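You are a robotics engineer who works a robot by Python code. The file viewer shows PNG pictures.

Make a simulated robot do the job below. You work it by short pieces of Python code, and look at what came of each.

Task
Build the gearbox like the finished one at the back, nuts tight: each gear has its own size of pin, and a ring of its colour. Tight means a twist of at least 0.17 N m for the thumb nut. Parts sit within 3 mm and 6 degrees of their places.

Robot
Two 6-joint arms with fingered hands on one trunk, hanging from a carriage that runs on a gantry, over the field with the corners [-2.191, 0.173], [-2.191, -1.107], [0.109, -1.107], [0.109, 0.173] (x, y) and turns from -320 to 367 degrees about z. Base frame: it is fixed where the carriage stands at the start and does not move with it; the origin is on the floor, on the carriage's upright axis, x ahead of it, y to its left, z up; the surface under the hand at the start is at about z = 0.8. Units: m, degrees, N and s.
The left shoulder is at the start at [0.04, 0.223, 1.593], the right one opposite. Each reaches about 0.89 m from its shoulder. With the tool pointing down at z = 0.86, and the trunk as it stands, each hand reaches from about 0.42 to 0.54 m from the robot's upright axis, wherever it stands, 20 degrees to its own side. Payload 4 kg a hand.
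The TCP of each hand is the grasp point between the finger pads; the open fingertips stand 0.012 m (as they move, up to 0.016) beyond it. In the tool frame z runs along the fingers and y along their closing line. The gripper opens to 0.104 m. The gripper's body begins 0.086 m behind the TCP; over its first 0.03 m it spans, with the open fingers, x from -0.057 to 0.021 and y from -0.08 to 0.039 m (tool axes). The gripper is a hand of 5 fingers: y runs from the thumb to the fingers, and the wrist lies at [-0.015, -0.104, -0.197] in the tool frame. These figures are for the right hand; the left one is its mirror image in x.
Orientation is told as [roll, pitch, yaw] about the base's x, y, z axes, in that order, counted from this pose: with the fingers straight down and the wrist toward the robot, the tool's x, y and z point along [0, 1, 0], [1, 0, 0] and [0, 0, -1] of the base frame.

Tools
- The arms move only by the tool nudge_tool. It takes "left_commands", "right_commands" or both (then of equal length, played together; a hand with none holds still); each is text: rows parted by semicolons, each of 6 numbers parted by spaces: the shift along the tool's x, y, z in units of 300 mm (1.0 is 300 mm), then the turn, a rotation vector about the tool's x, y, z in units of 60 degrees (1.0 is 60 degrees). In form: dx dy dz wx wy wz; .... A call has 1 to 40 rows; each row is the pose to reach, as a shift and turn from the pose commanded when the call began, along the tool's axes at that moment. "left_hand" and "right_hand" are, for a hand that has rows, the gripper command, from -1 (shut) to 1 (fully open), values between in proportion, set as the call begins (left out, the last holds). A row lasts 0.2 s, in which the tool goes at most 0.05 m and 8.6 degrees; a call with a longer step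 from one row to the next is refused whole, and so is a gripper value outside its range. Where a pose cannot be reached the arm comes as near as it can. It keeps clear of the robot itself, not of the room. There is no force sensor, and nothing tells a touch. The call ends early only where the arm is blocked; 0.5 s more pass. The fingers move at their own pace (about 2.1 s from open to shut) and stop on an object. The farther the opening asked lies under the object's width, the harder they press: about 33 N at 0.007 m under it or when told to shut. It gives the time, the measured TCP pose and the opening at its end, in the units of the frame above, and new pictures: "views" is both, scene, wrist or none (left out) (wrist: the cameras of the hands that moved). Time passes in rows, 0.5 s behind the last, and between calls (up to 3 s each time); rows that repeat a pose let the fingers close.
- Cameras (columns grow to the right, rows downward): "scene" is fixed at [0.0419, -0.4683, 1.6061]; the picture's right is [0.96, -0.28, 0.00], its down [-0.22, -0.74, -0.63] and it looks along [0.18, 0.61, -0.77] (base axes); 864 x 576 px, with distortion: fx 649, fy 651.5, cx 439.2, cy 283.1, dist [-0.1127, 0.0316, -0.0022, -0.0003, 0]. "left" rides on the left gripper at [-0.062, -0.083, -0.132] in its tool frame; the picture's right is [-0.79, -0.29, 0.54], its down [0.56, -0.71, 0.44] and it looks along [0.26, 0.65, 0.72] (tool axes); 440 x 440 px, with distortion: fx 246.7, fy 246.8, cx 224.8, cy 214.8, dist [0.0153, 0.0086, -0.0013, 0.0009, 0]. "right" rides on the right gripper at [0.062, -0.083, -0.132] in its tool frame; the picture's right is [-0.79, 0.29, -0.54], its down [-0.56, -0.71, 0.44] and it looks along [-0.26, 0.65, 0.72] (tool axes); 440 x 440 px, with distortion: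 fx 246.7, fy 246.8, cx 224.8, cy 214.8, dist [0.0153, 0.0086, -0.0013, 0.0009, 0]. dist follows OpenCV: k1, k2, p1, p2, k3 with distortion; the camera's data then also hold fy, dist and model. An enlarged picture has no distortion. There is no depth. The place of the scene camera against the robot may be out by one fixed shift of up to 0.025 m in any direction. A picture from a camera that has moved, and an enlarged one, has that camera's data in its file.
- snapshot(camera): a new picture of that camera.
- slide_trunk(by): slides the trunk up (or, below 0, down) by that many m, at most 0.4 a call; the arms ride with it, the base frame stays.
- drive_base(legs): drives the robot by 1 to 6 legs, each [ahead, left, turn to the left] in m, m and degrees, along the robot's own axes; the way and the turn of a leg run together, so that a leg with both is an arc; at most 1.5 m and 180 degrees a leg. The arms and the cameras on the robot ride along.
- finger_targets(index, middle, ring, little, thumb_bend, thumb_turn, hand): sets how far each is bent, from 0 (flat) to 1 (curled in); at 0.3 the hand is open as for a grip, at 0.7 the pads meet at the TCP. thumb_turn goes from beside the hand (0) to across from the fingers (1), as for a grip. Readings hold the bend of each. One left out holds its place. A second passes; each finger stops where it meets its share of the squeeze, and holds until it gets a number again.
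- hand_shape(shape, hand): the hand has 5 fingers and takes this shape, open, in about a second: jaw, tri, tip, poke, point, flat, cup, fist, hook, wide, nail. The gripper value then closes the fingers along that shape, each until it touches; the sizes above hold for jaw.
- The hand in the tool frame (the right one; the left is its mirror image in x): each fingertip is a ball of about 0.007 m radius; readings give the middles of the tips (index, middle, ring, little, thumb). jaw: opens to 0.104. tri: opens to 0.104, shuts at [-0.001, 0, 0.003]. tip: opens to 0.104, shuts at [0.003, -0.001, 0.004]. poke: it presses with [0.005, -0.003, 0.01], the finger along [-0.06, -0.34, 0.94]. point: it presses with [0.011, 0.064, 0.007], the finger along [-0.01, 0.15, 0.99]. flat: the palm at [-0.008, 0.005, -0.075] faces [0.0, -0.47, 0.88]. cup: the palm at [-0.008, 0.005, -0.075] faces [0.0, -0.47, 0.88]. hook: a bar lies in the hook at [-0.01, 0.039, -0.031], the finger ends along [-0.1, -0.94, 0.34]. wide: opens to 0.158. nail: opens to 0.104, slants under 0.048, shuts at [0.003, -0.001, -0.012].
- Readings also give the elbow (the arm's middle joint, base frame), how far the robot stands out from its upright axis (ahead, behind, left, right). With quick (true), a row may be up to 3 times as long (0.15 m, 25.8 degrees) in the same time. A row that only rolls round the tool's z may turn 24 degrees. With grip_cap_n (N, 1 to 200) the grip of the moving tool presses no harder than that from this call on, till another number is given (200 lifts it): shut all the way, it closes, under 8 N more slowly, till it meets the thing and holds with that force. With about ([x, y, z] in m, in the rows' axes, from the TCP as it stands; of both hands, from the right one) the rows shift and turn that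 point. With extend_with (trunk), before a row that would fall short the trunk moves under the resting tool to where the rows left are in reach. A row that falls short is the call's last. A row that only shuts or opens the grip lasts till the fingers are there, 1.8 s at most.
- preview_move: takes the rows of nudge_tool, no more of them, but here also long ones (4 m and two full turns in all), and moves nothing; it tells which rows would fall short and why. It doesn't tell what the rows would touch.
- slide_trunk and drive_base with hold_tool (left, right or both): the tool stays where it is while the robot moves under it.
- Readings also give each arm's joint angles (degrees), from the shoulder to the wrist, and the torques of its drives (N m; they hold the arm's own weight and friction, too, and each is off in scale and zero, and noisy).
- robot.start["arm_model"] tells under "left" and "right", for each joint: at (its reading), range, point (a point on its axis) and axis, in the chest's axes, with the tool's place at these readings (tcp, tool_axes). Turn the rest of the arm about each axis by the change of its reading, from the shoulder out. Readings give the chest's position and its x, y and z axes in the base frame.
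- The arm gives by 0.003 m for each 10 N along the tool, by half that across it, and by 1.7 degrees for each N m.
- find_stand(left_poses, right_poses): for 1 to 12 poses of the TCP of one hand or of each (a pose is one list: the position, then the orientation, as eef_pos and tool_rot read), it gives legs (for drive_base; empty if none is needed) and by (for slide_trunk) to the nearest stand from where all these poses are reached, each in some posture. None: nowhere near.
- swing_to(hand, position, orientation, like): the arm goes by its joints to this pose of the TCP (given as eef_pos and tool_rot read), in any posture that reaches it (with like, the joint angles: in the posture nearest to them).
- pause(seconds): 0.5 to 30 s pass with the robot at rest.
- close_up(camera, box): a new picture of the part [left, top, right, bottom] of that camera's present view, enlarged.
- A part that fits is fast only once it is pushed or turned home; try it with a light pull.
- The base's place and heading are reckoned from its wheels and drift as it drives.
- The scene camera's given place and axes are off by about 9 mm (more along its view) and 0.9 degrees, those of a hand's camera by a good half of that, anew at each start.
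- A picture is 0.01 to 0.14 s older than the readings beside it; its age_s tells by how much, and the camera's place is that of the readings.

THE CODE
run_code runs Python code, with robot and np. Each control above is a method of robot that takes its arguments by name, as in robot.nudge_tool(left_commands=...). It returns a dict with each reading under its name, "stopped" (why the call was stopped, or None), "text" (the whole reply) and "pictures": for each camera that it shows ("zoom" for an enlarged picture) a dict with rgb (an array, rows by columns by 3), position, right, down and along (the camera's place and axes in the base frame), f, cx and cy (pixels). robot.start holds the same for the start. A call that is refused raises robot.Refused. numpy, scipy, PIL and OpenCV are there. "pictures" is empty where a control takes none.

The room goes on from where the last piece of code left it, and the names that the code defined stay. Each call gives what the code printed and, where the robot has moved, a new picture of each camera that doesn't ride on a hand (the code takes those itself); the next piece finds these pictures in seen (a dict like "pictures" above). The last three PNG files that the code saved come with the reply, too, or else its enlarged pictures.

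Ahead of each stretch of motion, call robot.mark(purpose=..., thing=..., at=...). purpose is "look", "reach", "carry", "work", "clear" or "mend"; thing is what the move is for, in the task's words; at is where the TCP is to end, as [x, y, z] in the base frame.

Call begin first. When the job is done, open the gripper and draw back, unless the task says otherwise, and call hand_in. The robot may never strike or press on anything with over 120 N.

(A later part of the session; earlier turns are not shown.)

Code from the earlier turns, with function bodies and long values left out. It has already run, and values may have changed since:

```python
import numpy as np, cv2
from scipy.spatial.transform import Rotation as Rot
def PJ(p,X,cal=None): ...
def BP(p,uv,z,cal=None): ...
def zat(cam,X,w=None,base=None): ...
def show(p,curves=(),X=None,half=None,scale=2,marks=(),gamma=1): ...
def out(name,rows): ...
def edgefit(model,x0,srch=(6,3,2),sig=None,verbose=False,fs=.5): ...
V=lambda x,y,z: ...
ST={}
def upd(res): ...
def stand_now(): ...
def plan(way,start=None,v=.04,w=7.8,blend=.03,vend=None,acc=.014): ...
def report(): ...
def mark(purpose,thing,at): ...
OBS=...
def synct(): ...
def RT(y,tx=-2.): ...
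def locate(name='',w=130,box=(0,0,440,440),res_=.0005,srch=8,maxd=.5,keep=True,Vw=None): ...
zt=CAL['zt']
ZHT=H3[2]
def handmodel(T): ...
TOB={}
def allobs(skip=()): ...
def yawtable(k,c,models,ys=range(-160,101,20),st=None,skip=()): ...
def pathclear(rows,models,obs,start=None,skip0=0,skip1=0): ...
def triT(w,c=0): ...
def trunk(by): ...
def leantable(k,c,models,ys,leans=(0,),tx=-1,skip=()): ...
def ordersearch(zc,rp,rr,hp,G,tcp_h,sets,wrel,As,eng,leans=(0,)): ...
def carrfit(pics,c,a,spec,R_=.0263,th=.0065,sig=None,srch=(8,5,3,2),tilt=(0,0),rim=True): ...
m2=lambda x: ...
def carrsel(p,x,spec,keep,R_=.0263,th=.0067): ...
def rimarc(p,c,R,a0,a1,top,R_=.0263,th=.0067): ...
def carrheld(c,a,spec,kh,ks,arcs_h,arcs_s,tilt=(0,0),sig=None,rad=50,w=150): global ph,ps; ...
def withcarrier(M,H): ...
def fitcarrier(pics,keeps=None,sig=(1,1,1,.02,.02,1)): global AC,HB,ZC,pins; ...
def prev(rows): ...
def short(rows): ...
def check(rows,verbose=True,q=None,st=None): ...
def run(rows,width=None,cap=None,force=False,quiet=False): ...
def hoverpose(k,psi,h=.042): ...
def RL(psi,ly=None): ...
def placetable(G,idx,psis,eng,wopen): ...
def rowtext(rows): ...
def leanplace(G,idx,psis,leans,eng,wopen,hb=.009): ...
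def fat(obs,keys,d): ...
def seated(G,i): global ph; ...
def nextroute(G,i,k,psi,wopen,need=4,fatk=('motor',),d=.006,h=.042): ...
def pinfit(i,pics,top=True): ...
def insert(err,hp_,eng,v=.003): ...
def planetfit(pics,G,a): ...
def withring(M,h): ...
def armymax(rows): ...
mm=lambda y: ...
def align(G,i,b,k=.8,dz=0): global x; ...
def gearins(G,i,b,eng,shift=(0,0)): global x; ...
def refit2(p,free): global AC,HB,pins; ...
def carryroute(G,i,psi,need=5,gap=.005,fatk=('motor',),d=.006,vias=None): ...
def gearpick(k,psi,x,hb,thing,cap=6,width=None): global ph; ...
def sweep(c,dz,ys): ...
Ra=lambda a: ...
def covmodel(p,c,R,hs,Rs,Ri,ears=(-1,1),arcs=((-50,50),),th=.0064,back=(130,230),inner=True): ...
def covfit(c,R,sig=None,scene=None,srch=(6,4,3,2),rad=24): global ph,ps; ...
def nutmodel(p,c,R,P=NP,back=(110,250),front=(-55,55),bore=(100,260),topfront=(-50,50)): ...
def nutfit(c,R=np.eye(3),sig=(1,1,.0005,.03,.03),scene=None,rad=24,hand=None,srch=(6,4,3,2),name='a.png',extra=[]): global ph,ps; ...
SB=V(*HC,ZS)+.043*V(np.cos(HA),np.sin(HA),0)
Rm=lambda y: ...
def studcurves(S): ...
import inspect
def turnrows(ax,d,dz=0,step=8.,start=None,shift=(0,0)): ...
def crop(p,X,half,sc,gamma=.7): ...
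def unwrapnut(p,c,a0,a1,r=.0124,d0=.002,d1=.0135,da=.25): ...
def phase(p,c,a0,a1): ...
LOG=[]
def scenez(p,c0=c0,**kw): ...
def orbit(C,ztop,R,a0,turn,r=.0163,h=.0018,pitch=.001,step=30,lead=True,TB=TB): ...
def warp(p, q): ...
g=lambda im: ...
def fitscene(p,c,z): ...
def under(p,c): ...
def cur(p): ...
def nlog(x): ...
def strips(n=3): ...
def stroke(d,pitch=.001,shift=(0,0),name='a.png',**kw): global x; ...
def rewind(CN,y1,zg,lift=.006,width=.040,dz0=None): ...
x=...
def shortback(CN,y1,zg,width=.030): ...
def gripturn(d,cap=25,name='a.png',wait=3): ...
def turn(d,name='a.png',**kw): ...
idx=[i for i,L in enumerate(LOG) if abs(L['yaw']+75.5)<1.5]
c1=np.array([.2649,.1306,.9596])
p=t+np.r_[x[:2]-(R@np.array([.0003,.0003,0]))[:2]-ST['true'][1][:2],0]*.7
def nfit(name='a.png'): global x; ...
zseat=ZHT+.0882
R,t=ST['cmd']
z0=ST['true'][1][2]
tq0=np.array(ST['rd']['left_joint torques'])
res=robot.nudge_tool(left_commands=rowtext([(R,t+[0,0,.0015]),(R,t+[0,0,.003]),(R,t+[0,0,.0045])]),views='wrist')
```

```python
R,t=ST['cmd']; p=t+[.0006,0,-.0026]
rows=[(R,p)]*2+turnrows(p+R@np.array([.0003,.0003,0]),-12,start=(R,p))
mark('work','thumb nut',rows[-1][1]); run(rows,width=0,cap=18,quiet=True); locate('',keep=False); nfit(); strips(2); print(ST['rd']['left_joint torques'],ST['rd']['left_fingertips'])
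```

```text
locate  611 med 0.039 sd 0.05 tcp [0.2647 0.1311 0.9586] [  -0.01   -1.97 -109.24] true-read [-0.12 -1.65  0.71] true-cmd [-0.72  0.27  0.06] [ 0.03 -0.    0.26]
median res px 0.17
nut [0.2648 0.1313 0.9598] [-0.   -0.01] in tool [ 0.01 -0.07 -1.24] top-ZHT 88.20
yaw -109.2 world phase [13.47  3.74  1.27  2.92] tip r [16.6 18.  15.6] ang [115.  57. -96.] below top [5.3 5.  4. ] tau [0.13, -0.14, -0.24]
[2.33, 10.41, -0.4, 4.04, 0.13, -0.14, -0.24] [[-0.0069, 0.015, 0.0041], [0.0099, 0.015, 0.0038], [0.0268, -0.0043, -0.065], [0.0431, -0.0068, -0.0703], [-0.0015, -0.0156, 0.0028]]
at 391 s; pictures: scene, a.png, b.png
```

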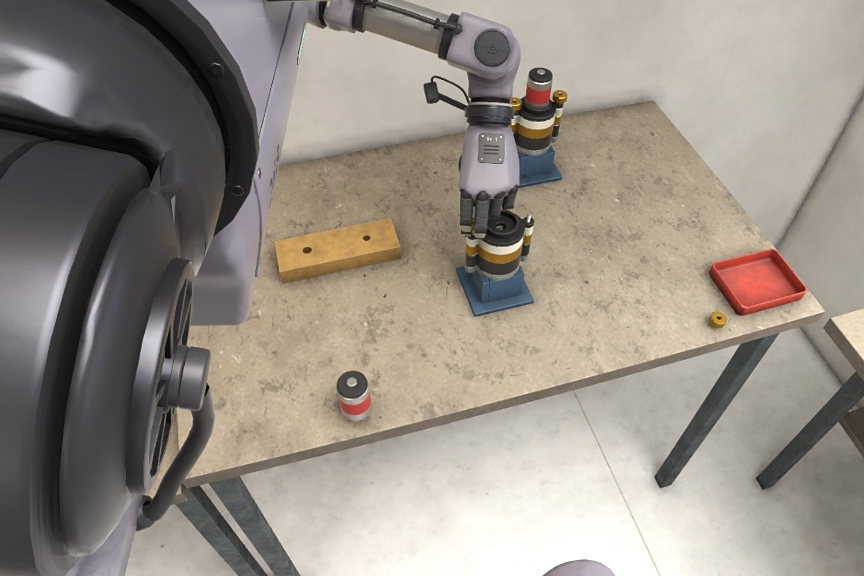

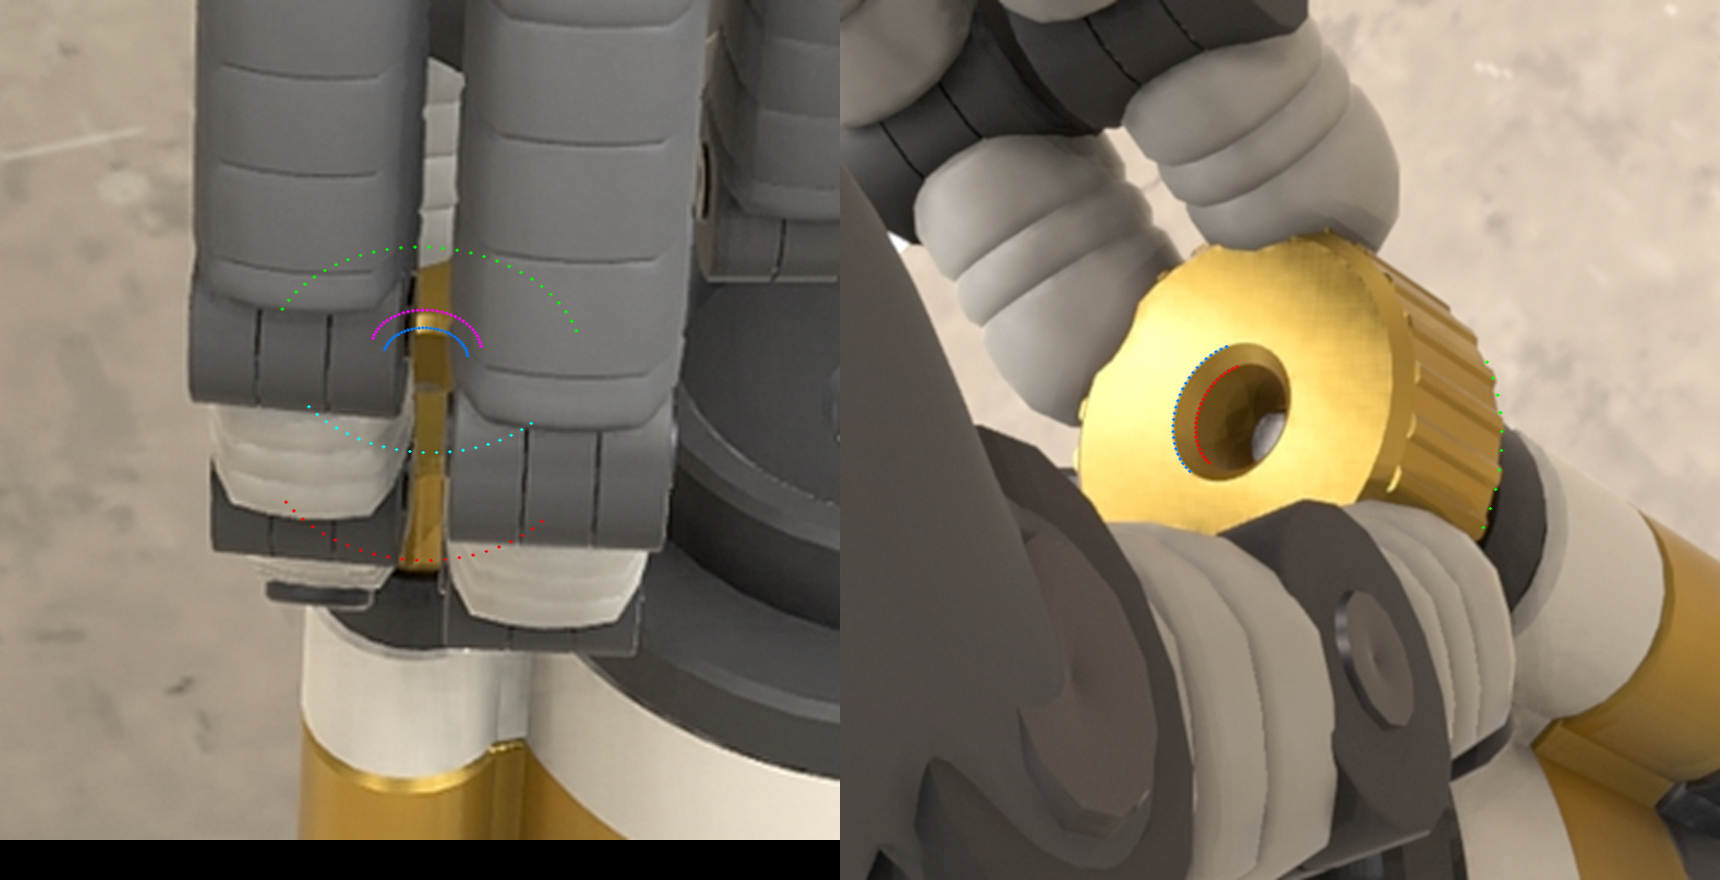

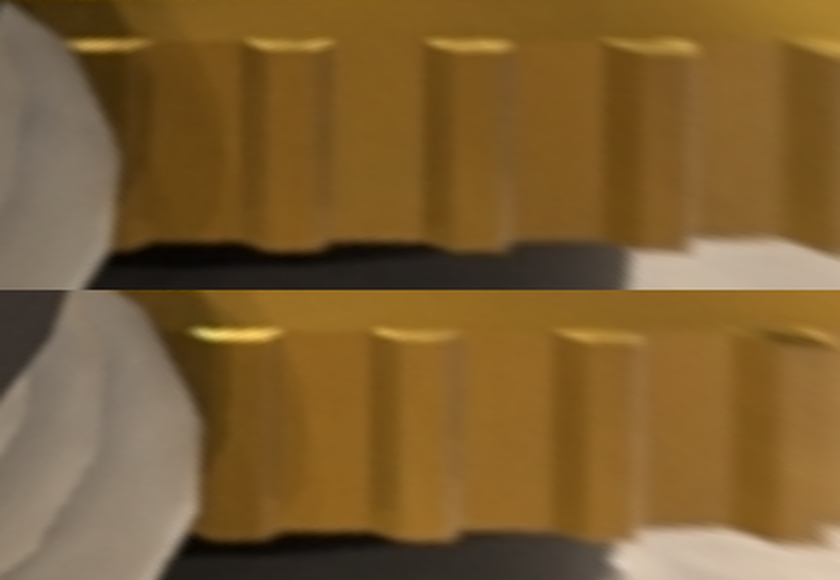

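```python
turn(-21); strips(3)
```

```text
locate  262 med 0.039 sd 0.18 tcp [0.2637 0.1322 0.9581] [  -0.11   -2.32 -129.49] true-read [ 1.89 -1.56 -0.69] true-cmd [-1.93  1.25 -0.41] [-0.18  0.29  1.  ]
median res px 0.11
nut [0.2651 0.1316 0.9598] [-0.   -0.01] in tool [ 1.47 -0.36 -1.72] top-ZHT 88.20
yaw -129.5 world phase [1.37 5.65 4.3  1.97] tip r [17.5 17.5 15.5] ang [ 119.   61. -101.] below top [5.8 5.5 4.5] tau [0.63, 0.49, -0.42]
[4.56, 7.88, -0.45, 5.28, 0.63, 0.49, -0.42] [[-0.0069, 0.015, 0.0041], [0.0099, 0.015, 0.0038], [0.027, -0.0034, -0.0659], [0.0431, -0.0068, -0.0703], [-0.0015, -0.0156, 0.0028]]
at 392 s; pictures: scene, a.png, b.png
```

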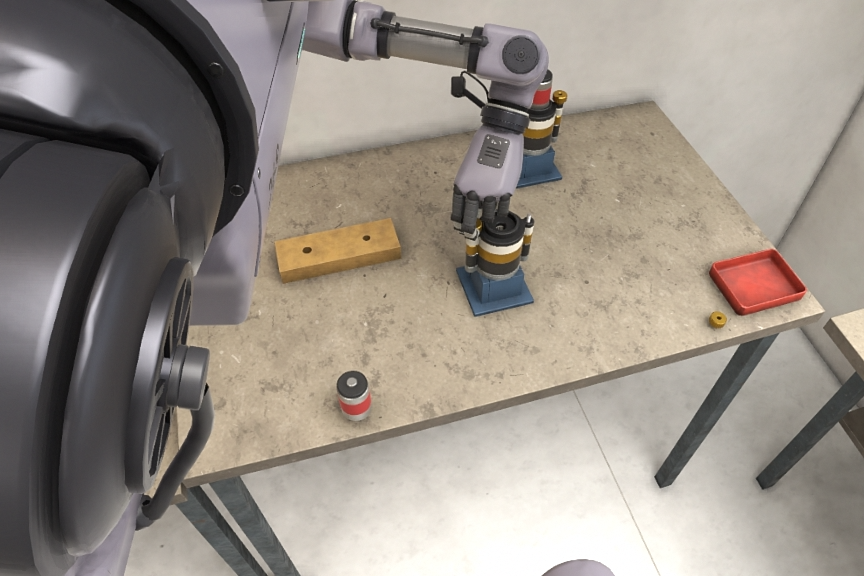

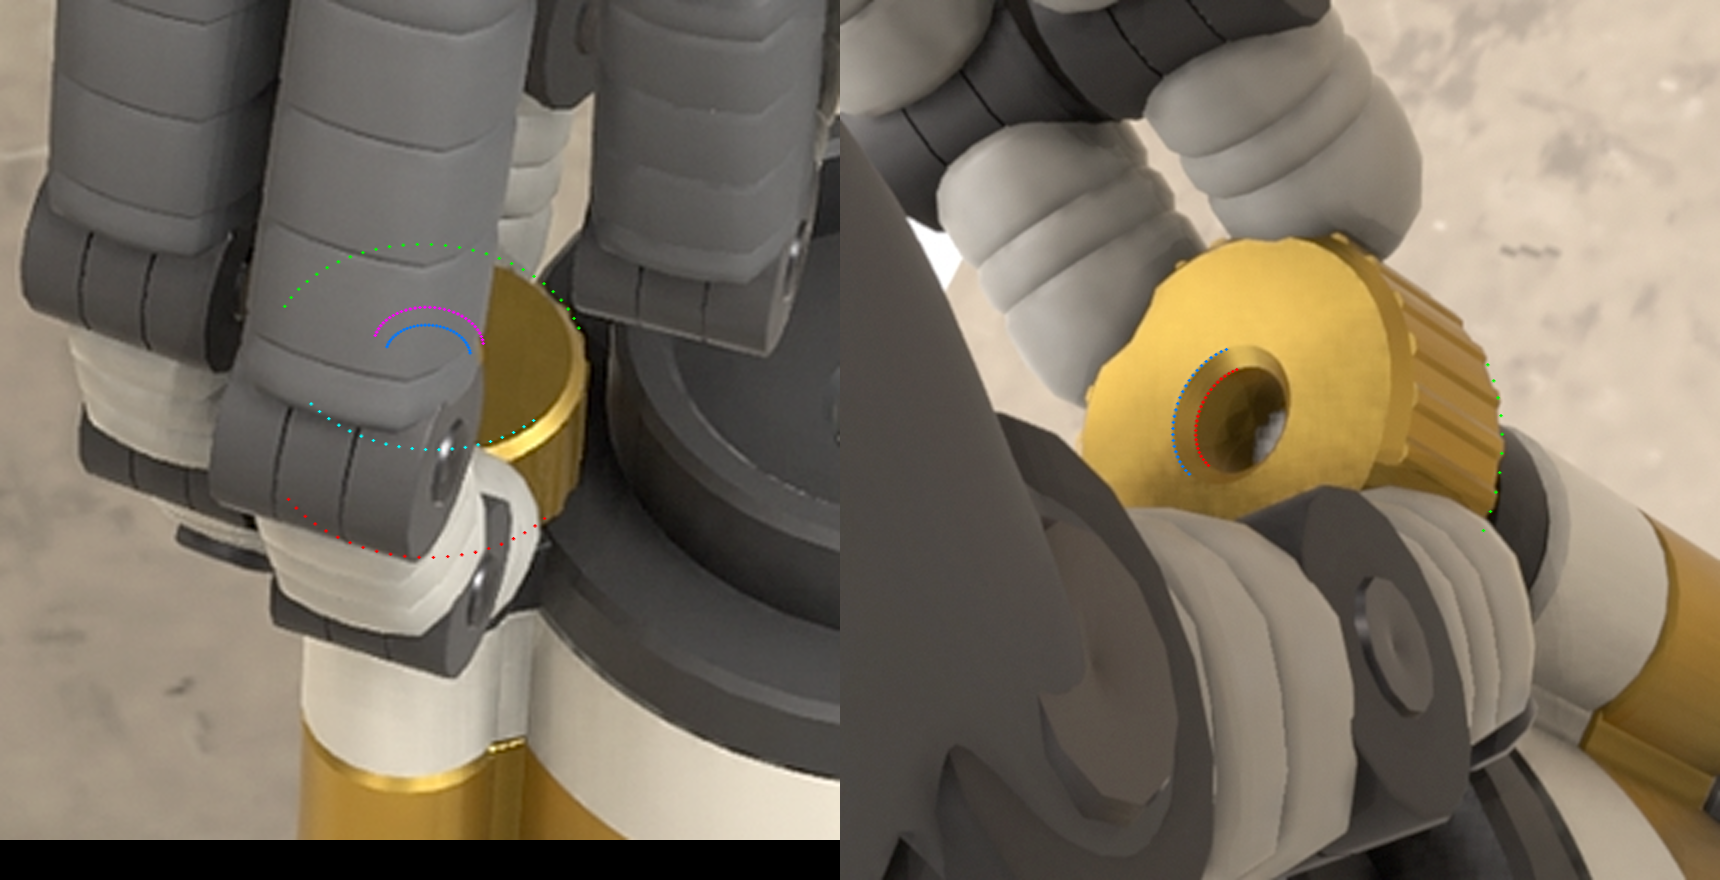

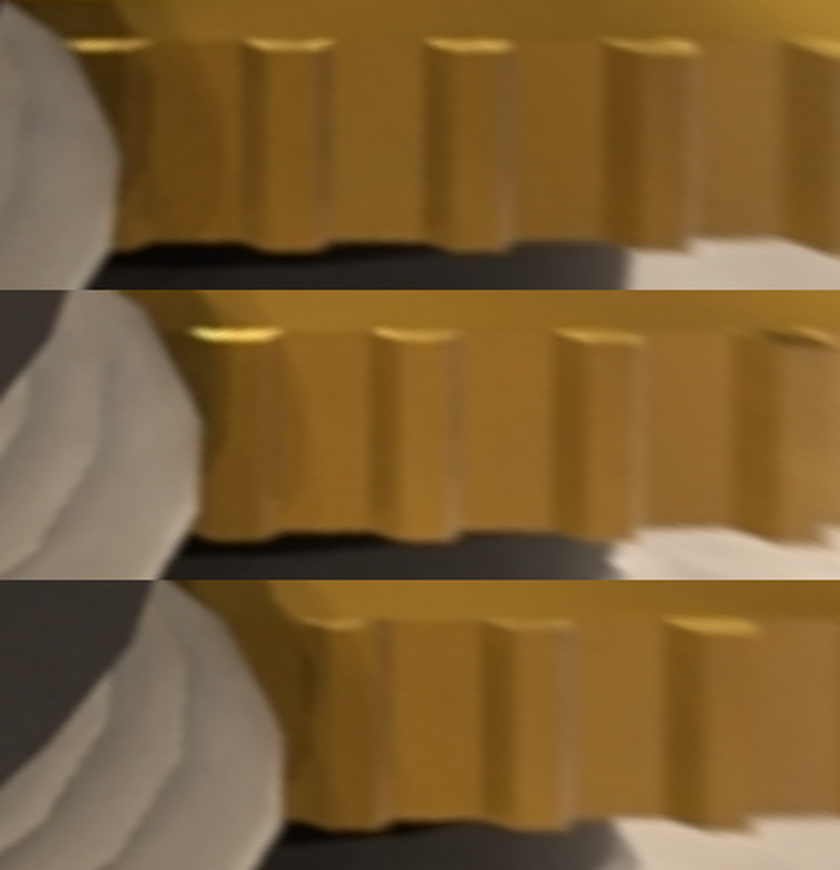

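```python
turn(-8,name=None); strips(3); tqL=np.array(ST['rd']['left_joint torques']); trueL=ST['true']; cn=x[:3].copy()
R,t=ST['cmd']; mark('clear','thumb nut',t+[0,0,.002])
run([(R,t+[0,0,.001]),(R,t+[0,0,.002])],width=.030,cap=200,quiet=True); locate('',keep=False); nfit(); tq0=np.array(ST['rd']['left_joint torques'])
print(tqL,tq0,tqL-tq0)
print(robot.start['arm_model']['left'])
```

```text
locate  543 med 0.034 sd 0.05 tcp [0.2631 0.1329 0.9583] [  -0.08   -2.15 -137.66] true-read [-0.14 -1.2   0.32] true-cmd [-2.55  1.93 -0.18] [-0.04  0.16  0.83]
median res px 0.12
nut [0.2651 0.131  0.9598] [-0. -0.] in tool [ 2.71 -0.23 -1.5 ] top-ZHT 88.20
yaw -137.7 world phase [13.54  5.03  0.84  0.22] tip r [17.4 16.8 15.6] ang [ 125.   65. -108.] below top [4.  5.3 3.9] tau [0.49, 0.51, -0.45]
[5.12, 7.81, -0.4, 5.41, 0.49, 0.51, -0.45] [[-0.0072, 0.0141, 0.0025], [0.0099, 0.015, 0.0038], [0.027, -0.0034, -0.0659], [0.0431, -0.0068, -0.0703], [-0.002, -0.0151, 0.0024]]
locate  745 med 0.028 sd 0.04 tcp [0.2641 0.131  0.9597] [  -0.1    -2.11 -138.41] true-read [-1.33 -1.06 -0.17] true-cmd [-1.6   0.07 -0.81] [0.   0.15 0.09]
median res px 0.11
nut [0.2651 0.131  0.9598] [ 0. -0.] in tool [ 0.64 -0.78 -0.14] top-ZHT 88.20
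yaw -138.4 world phase [0.51 3.56 4.06 2.21] tip r [24.2 24.3 22.7] ang [110.  68. -95.] below top [4.3 4.3 3.7] tau [0.0, -0.11, -0.1]
[ 5.12  7.81 -0.4   5.41  0.49  0.51 -0.45] [ 3.42  9.57 -0.37  4.81  0.   -0.11 -0.1 ] [ 1.7  -1.76 -0.03  0.6   0.49  0.62 -0.35]
{'at': [-19.68, 44.21, 0.0, 121.69, 26.32, -59.72, 25.09], 'range': [[-66.0, 170.0], [-23.0, 147.0], [0.0, 0.0], [2.0, 144.0], [-164.0, 164.0], [-115.0, 115.0], [-172.0, 172.0]], 'point': [[0.04, 0.1523, 0.0], [0.04, 0.223, 0.0], [0.0151, 0.295, -0.0697], [-0.0145, 0.4629, -0.2424], [0.0859, 0.4447, -0.2585], [0.302, 0.4244, -0.2282], [0.3351, 0.4244, -0.2721]], 'axis': [[0.0, -1.0, 0.0], [0.9416, 0.0, -0.3367], [0.0, 0.0, 0.0], [-0.2348, -0.7168, -0.6566], [-0.928, 0.3663, -0.0681], [-0.3387, -0.9056, -0.2555], [-0.602, -0.0001, 0.7985]], 'slides': [False, False, False, False, False, False, False], 'tcp': [0.4065, 0.4095, -0.4254], 'tool_axes': [[0.0002, 1.0, 0.0002], [1.0, -0.0002, 0.0002], [0.0002, 0.0002, -1.0]]}
at 394 s; pictures: scene, b.png, a.png
```

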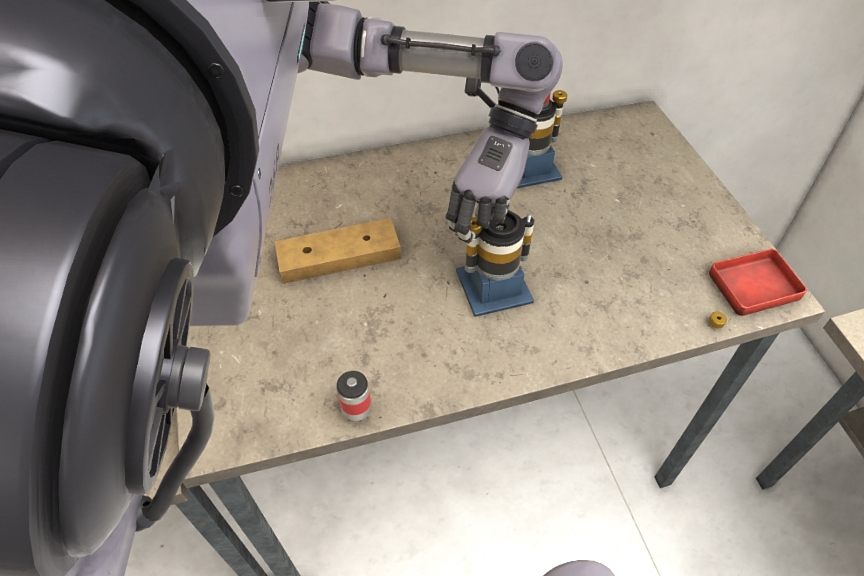

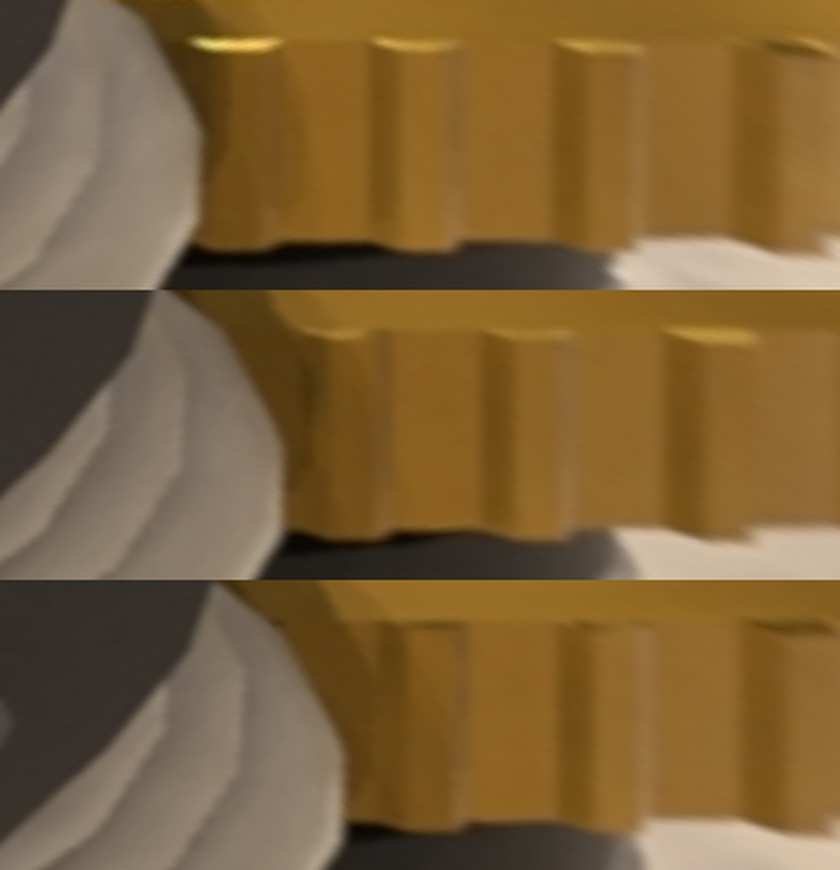

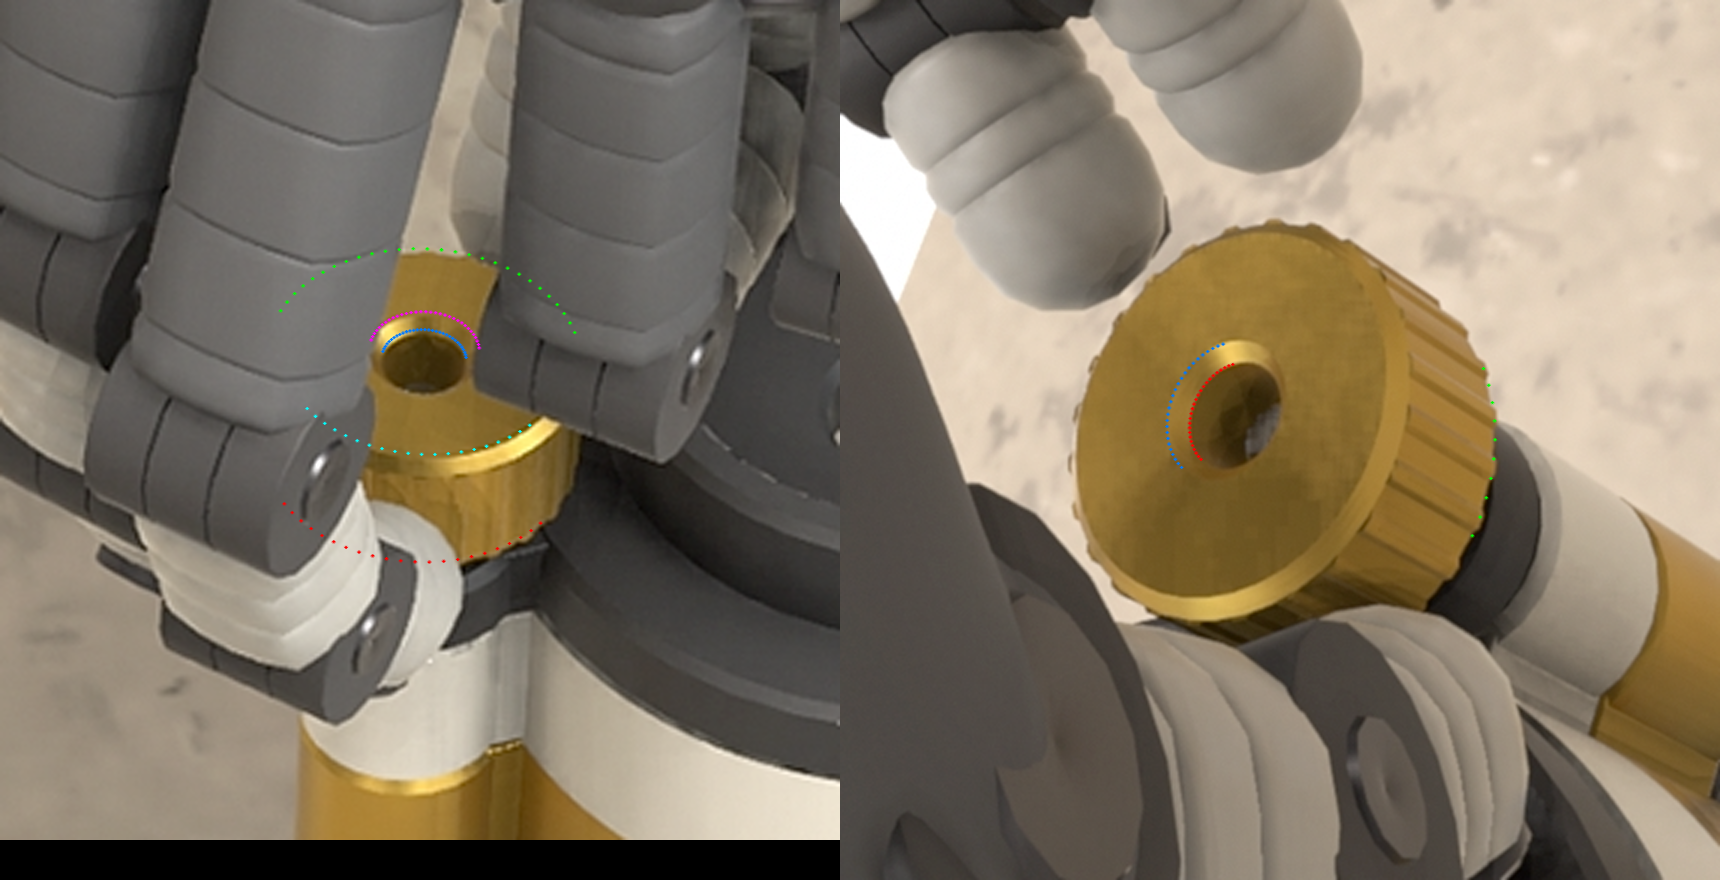

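```python
AM=robot.start['arm_model']['left']
def axes_now(q,rd):
    P=np.array(AM['point'],float); A=np.array(AM['axis'],float); tcp=np.array(AM['tcp'])
    for j in range(7):
        if np.linalg.norm(A[j])<.5: continue
        Q=Rot.from_rotvec(A[j]/np.linalg.norm(A[j])*np.radians(q[j]-AM['at'][j])).as_matrix()
        P[j+1:]=(P[j+1:]-P[j])@Q.T+P[j]; A[j+1:]=A[j+1:]@Q.T; tcp=Q@(tcp-P[j])+P[j]
    C=np.array(rd['chest axes']).T; return (P-tcp)@C.T,A@C.T
def wrench(dt,c,rd=None,true=None,sig=(.3,.3,1,.2,.08,.08,.04),sM=.05):
    rd=rd or ST['rd']; true=true or ST['true']; P,A=axes_now(rd['left_joint angles'],rd); r=c-true[1]
    J=np.c_[np.cross(A,r-P),A]; k=[0,1,3,4,5,6]; W=1/np.array(sig)[k]
    M=np.r_[J[k]*W[:,None],[[0,0,0,1/sM,0,0],[0,0,0,0,1/sM,0]]]; b=np.r_[np.array(dt)[k]*W,0,0]
    w=np.linalg.lstsq(M,b,rcond=None)[0]; sd=np.sqrt(np.diag(np.linalg.inv(M.T@M)))
    print('force on nut',np.round(w[:3],1),'moments',np.round(w[3:],3),'sd Mz %.3f'%sd[5],'res',np.round((M@w-b)[:6],1)); return w
for sM in (.03,.1,1): wrench(tqL-tq0,cn-[0,0,.005],sM=sM)
print('deflection',(trueL[1]-ST['true'][1])*1e3+[0,0,2], np.degrees(Rot.from_matrix(trueL[0]@ST['true'][0].T).as_rotvec()))
```

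```text
force on nut [ 1.9 -3.5 -1.5] moments [ 0.002  0.007 -0.261] sd Mz 0.051 res [-1.8  1.2  1.1  0.1  0.8 -0.1]
force on nut [ 2.1 -3.6 -1.7] moments [ 0.019  0.067 -0.289] sd Mz 0.072 res [-1.7  1.2  1.   0.1  0.8 -0.1]
force on nut [ 4.6 -5.1 -3.6] moments [ 0.304  0.722 -0.637] sd Mz 0.182 res [-0.2  0.1  0.1  0.   0.1 -0. ]
deflection [-0.9485  1.8576  0.6263] [-0.0386  0.0151  0.7448]
at 394 s; pictures: none, as the robot has not moved
```

```python
OBS['nutA']=(np.array([.2649,.131]),.0128,ZHT+.0885)
hN=.018
pn=zat('scene',np.array([.620,-.038,zt+.01])); cn2=fitscene(pn,np.array([.616,-.043]),zt+hN); print(cn2)
out('a.png',[[show(pn,nutmodel(pn,cn2,np.eye(3)),cn2,200,2)]])
print({k:v for k,v in TOB.items()}); print(OBS.keys())
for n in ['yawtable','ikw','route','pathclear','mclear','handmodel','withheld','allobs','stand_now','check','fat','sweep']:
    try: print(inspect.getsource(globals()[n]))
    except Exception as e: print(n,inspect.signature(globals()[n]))
```

```text
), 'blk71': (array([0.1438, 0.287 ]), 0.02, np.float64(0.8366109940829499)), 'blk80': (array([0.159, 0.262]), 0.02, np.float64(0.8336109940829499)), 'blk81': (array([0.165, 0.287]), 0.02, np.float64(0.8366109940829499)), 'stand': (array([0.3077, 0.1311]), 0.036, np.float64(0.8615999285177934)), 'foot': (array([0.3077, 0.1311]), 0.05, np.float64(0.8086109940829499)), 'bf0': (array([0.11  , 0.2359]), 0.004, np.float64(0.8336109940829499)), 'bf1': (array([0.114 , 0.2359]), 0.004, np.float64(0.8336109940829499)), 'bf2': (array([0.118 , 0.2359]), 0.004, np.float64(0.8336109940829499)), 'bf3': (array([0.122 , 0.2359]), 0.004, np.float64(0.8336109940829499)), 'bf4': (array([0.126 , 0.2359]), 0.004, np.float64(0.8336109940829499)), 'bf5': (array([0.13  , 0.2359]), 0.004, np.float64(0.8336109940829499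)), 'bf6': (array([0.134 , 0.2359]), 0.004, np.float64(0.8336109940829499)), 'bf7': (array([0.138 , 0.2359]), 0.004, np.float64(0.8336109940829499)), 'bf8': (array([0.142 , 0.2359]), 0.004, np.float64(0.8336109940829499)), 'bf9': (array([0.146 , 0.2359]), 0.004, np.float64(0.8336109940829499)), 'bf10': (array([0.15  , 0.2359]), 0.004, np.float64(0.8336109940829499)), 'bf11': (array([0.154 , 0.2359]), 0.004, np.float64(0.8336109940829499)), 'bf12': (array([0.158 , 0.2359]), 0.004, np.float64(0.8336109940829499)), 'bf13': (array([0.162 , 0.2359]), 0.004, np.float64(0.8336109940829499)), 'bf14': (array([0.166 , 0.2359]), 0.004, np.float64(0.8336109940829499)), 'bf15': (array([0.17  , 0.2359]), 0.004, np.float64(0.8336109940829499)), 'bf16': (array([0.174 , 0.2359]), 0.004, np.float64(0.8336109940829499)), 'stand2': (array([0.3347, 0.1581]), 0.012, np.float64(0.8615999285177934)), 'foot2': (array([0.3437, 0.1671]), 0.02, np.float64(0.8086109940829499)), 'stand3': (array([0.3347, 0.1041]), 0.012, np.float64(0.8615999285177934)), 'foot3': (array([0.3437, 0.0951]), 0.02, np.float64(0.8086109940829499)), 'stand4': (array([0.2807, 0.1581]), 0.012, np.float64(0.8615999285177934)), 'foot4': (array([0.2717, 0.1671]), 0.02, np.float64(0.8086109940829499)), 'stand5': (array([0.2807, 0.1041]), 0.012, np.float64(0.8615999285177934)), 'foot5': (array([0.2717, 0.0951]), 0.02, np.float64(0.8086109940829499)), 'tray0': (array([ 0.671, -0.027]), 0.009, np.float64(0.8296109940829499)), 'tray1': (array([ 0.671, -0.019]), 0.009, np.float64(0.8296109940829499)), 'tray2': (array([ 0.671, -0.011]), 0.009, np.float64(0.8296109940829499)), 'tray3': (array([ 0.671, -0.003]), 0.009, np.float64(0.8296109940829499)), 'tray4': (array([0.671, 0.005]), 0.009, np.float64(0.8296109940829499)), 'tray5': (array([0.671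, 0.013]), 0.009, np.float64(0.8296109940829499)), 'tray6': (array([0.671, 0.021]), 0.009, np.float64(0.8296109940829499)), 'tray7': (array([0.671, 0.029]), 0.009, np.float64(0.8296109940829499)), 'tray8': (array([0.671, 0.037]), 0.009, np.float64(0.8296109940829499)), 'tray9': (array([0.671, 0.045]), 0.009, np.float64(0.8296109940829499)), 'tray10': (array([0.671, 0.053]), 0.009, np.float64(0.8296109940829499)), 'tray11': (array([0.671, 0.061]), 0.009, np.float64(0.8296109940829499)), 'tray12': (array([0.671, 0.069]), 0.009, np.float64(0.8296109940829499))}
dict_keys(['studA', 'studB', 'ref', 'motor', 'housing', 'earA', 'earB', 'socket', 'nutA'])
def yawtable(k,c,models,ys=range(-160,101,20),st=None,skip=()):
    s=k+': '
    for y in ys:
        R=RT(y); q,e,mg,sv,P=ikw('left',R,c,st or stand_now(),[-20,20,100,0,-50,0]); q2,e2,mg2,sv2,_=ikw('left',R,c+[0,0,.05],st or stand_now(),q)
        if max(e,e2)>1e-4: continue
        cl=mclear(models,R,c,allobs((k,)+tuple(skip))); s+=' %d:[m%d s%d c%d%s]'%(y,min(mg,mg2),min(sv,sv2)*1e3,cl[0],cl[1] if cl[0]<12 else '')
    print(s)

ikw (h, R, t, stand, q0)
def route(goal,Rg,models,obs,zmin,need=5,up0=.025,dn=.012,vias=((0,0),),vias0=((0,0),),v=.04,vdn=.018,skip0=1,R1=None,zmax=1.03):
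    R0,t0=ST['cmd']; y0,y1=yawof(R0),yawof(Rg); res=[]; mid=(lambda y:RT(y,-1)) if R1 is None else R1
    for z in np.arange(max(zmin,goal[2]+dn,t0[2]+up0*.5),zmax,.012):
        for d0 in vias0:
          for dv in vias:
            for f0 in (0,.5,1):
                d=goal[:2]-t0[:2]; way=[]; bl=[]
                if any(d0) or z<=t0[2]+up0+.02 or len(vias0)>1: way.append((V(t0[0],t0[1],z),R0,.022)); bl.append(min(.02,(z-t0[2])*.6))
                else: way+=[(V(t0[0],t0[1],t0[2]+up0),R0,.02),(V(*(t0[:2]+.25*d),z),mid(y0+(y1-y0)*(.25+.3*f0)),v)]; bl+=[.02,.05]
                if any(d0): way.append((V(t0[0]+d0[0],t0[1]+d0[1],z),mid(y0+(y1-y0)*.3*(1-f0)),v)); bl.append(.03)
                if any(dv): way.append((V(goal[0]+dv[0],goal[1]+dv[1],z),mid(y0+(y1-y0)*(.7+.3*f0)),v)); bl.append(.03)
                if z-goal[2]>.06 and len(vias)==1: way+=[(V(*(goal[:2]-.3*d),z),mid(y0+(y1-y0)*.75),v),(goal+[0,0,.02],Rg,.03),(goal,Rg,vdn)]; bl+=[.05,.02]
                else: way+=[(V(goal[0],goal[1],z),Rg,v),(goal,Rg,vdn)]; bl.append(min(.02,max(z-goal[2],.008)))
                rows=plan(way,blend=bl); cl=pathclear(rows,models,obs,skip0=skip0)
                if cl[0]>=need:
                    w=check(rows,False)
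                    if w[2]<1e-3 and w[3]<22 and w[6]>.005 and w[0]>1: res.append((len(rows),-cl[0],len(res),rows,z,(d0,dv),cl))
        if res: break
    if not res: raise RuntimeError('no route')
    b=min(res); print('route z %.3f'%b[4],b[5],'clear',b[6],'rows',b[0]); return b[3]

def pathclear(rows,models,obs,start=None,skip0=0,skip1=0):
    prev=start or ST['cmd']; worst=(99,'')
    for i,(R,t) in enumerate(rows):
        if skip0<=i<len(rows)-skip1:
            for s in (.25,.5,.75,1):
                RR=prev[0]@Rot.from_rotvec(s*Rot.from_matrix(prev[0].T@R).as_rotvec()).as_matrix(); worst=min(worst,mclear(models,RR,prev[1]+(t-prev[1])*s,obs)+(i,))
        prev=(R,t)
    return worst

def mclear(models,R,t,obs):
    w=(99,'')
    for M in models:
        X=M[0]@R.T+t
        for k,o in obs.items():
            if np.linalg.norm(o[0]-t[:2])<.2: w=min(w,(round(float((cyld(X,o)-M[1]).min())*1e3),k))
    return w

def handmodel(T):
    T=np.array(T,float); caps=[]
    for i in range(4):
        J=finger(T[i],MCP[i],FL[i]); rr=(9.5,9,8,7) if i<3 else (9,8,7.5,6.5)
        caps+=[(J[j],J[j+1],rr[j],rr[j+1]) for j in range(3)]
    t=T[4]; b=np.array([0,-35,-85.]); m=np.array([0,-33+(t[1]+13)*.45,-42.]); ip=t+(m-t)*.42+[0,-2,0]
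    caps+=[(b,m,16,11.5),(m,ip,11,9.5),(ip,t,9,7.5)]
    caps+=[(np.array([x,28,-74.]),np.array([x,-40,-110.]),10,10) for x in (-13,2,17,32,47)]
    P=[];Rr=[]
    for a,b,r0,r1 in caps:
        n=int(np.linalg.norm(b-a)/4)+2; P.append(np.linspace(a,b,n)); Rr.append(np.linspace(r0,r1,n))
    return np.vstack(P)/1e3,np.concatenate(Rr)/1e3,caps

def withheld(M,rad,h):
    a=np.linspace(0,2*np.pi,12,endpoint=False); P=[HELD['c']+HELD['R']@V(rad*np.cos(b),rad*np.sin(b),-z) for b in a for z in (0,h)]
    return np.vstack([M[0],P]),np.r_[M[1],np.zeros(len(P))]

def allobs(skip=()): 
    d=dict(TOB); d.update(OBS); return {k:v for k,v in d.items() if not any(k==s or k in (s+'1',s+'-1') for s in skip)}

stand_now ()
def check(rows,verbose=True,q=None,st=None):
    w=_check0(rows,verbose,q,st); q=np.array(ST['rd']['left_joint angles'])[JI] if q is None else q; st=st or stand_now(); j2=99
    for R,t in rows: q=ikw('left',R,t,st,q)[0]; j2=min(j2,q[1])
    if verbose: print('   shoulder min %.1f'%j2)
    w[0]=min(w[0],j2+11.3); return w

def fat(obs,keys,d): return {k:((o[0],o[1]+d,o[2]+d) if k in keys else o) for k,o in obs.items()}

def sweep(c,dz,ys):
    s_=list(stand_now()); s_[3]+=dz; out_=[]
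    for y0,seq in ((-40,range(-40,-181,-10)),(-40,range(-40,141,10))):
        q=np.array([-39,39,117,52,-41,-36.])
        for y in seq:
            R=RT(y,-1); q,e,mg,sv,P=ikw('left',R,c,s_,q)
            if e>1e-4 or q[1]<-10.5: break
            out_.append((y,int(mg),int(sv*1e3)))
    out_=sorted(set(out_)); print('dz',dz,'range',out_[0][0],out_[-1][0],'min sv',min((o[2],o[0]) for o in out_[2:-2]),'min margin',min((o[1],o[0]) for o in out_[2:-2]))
at 394 s; pictures: a.png
```

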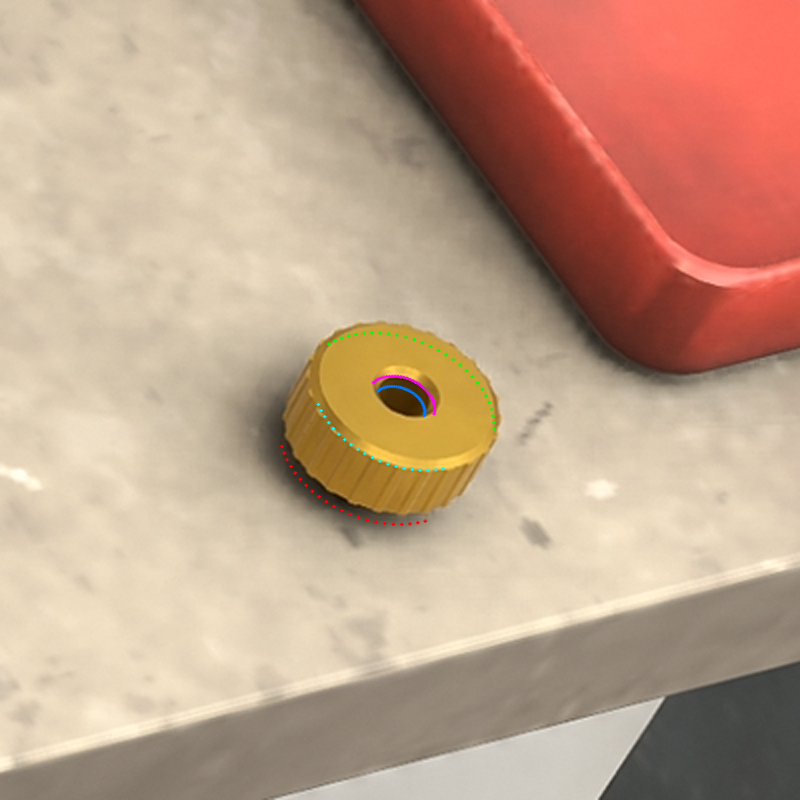

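```python
c=BP(pn,PJ(pn,cn2)+[2.5,-5],zt+hN)
m=lambda x:[(pn,q) for q in nutmodel(pn,np.r_[x[:2],zt+hN],np.eye(3),back=(130,230),front=(-50,50),topfront=(-50,50))]
cn2=np.r_[edgefit(m,c[:2],srch=(3,2,2),sig=[1,1],verbose=True),zt+hN]; print(cn2)
out('a.png',[[show(pn,nutmodel(pn,cn2,np.eye(3)),cn2,90,4)]])
print([k for k in TOB if not k.startswith(('blk','bf','tray','stand','foot'))])
g=cn2+[0,0,-.001]; M36=handmodel(triT(36))
for dz in (0,-.04,-.06,-.08):
    s_=list(stand_now()); s_[3]+=dz; print(dz,end=' '); yawtable('n2',g,[M36],range(-60,61,10),st=s_)
    print('   hover',end=' '); yawtable('n2',g+[0,0,.02-dz],[M36],range(-60,61,10))
for dz in (0,-.04,-.06,-.08): sweep(np.r_[SB[:2],.963],dz,None)
```

```text
median res px 0.11
[ 0.6201 -0.0389  0.8196]
['n2', 'motor']
0 n2: 
   hover n2:  -20:[m13 s6 c8tray0] -10:[m8 s2 c6tray0]
-0.04 n2:  -40:[m22 s16 c16] -30:[m25 s41 c9tray0] -20:[m23 s53 c2tray0] -10:[m21 s49 c-6tray0] 0:[m20 s36 c-8tray0] 10:[m18 s30 c-8tray1] 20:[m15 s24 c-4tray0]
   hover n2:  -50:[m27 s24 c47] -40:[m27 s50 c45] -30:[m25 s65 c43] -20:[m23 s75 c42] -10:[m21 s69 c42] 0:[m19 s57 c42] 10:[m18 s51 c43] 20:[m17 s47 c42] 30:[m15 s39 c42] 40:[m6 s14 c42]
-0.06 n2:  -50:[m27 s24 c14] -40:[m27 s50 c16] -30:[m25 s65 c9tray0] -20:[m23 s75 c2tray0] -10:[m21 s69 c-6tray0] 0:[m19 s57 c-8tray0] 10:[m18 s51 c-8tray1] 20:[m17 s47 c-4tray0] 30:[m15 s39 c-5tray0] 40:[m6 s14 c-3tray1]
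   hover n2:  -60:[m26 s21 c66] -50:[m29 s52 c64] -40:[m27 s69 c63] -30:[m25 s82 c62] -20:[m23 s91 c61] -10:[m21 s84 c61] 0:[m19 s73 c61] 10:[m18 s66 c61] 20:[m16 s63 c61] 30:[m15 s57 c61] 40:[m14 s45 c61] 50:[m7 s15 c62]
-0.08 n2:  -60:[m26 s21 c14] -50:[m29 s52 c14] -40:[m27 s69 c16] -30:[m25 s82 c9tray0] -20:[m23 s91 c2tray0] -10:[m21 s84 c-6tray0] 0:[m19 s73 c-8tray0] 10:[m18 s66 c-8tray1] 20:[m16 s63 c-4tray0] 30:[m15 s57 c-5tray0] 40:[m14 s45 c-3tray1] 50:[m7 s15 c1tray1]
   hover n2:  -60:[m31 s49 c85] -50:[m29 s69 c83] -40:[m28 s84 c82] -30:[m26 s95 c81] -20:[m23 s104 c81] -10:[m21 s96 c80] 0:[m19 s85 c80] 10:[m17 s79 c81] 20:[m16 s76 c81] 30:[m15 s71 c81] 40:[m14 s62 c81] 50:[m13 s45 c81]
dz 0 range -140 110 min sv (85, -60) min margin (16, 90)
dz -0.04 range -140 100 min sv (65, -70) min margin (17, 80)
dz -0.06 range -130 100 min sv (48, -60) min margin (14, 80)
dz -0.08 range -140 90 min sv (18, -60) min margin (12, -10)
at 394 s; pictures: a.png
```

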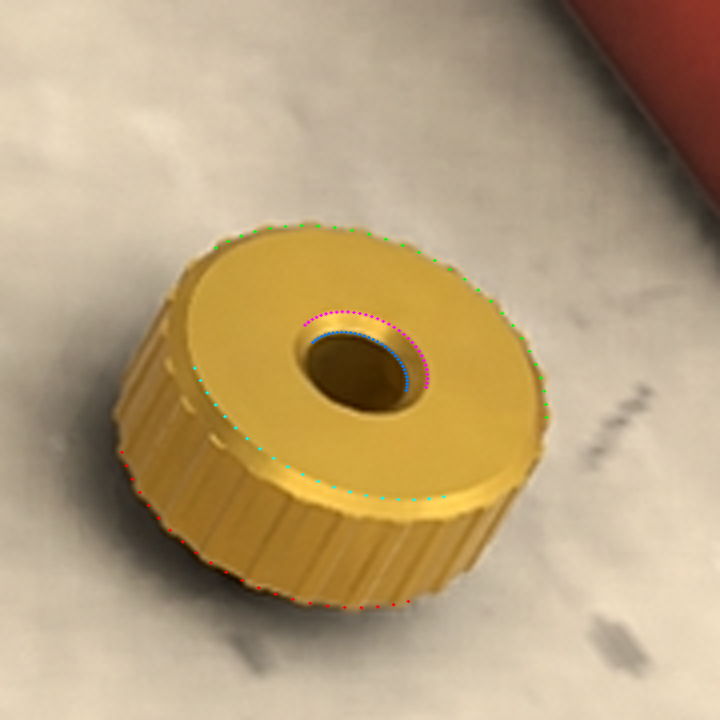

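```python
synct(); R0,t0=ST['cmd']; Rg=RT(-38,0); g2=cn2+[0,0,-.0008]-np.r_[(Rg@np.array([.0004,-.0002,0]))[:2],0]; hov=g2+[0,0,.085]
way=[(t0+[0,0,.028],R0,.018),(V(.40,.075,.995),RT(-98,-1),.045),(hov+[-.02,.01,.03],RT(-42,0),.04),(hov,Rg,.02)]
rows=plan(way,blend=[.015,.06,.025]); print(len(rows),pathclear(rows,[M36],allobs(('n2',)),skip0=2)); check(rows,True); print(prev(rows))
mark('reach','thumb nut',g2)
run(rows,width=.036,quiet=True); report()
trunk(-.06)
locate('',keep=False)
x=nutfit(cn2,hand=dict(back=(130,230),front=(-20,55),topfront=(-35,60)),scene=None,sig=(1,1,.0003,.003,.003),name='a.png')
```

```text
16 (20, 'nutA', 2)
rows 16 margin 12 sv 0.075 err 0.0000 maxdq 9 elbow zmin 1.18 ymax 0.29 [ 29.   4.  50.  25. -47. -37.] clear (0.106, 'wrist-nutA')
   shoulder min 4.2
every row is in reach
left fingertips at the last pose, as now bent (base frame): [[0.633, -0.059, 0.9], [0.644, -0.045, 0.9], [0.631, -0.015, 0.959], [0.64, -0.001, 0.966], [0.602, -0.026, 0.901]]
Traceback (most recent call last):
  File "code246", line 5, in <module>
    run(rows,width=.036,quiet=True); report()
    ~~~^^^^^^^^^^^^^^^^^^^^^^^^^^^^
  File "code119", line 20, in run
    res=upd(robot.nudge_tool(left_commands=rowtext(rows[i:i+40]),**kw)); ST['cmd']=rows[i:i+40][-1]
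            ~~~~~~~~~~~~~~~~^^^^^^^^^^^^^^^^^^^^^^^^^^^^^^^^^^^^^^^^^^
Refused: row 4 steps farther than a row can; nothing moved
at 394 s; pictures: scene
```

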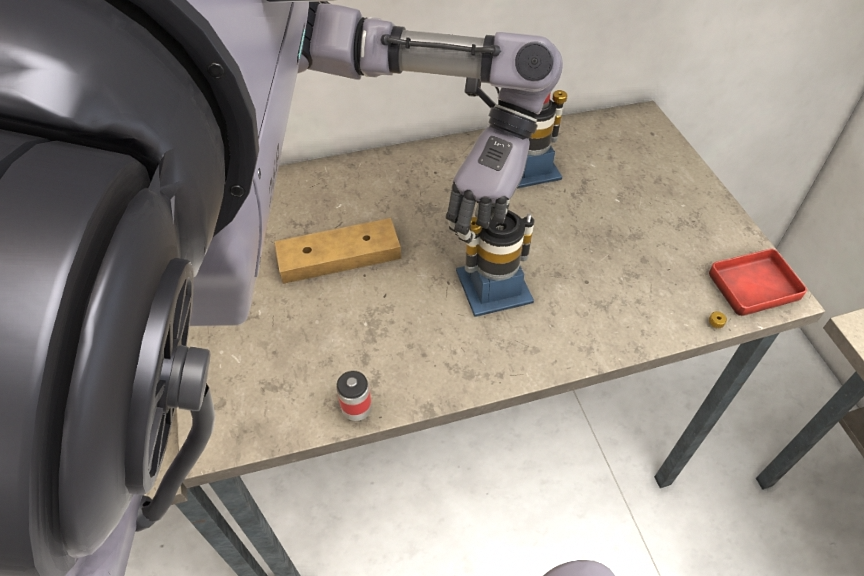

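```python
def steps(rows,start=None):
    L=[start or ST['cmd']]+rows
    return max(np.linalg.norm(b[1]-a[1]) for a,b in zip(L,L[1:])),max(np.degrees(Rot.from_matrix(a[0].T@b[0]).magnitude()) for a,b in zip(L,L[1:]))
print(steps(rows))
way=[(t0+[0,0,.028],R0,.014),(V(.40,.075,.995),RT(-98,-1),.036),(hov+[-.02,.01,.03],RT(-42,0),.036),(hov,Rg,.018)]
rows=plan(way,blend=[.015,.06,.025],w=7.2); print(len(rows),steps(rows),pathclear(rows,[M36],allobs(('n2',)),skip0=2))
assert steps(rows)[0]<.049 and steps(rows)[1]<8.5
mark('reach','thumb nut',g2)
run(rows,width=.036,quiet=True); report()
trunk(-.06)
locate('',keep=False)
x=nutfit(cn2,hand=dict(back=(130,230),front=(-20,55),topfront=(-35,60)),scene=None,sig=(1,1,.0003,.003,.003),name='a.png')
```

```text
(np.float64(0.03258891128446025), np.float64(8.782223489995976))
20 (np.float64(0.02601616631955915), np.float64(6.233632018949281)) (18, 'nutA', 2)
t=398.8 tcp [ 0.6212 -0.0396  0.9031] rpy [  0.1    0.1  -38.32] meas-cmd mm [ 1.2 -0.2 -0.7] deg [ 0.14  0.02 -0.32] w 0.0365
t=400.1 tcp [ 0.6213 -0.0403  0.844 ] rpy [  0.1    0.   -38.32] meas-cmd mm [ 1.3 -0.9  0.2] deg [ 0.08 -0.06 -0.32] w 0.0365
[-0.0406, -0.1481, 1.4352]
locate  160 med 0.037 sd 0.09 tcp [ 0.6199 -0.0402  0.8451] [  0.15   0.03 -38.36] true-read [-1.23 -1.23  0.76] true-cmd [-0.1  -0.83  1.34] [ 0.14 -0.06 -0.36]
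median res px 0.11
nut [ 0.6201 -0.0388  0.8194] [-0.01  0.02] in tool [ 1.18 -0.72 25.72] top-ZHT -52.16
at 400 s; pictures: scene, a.png
```

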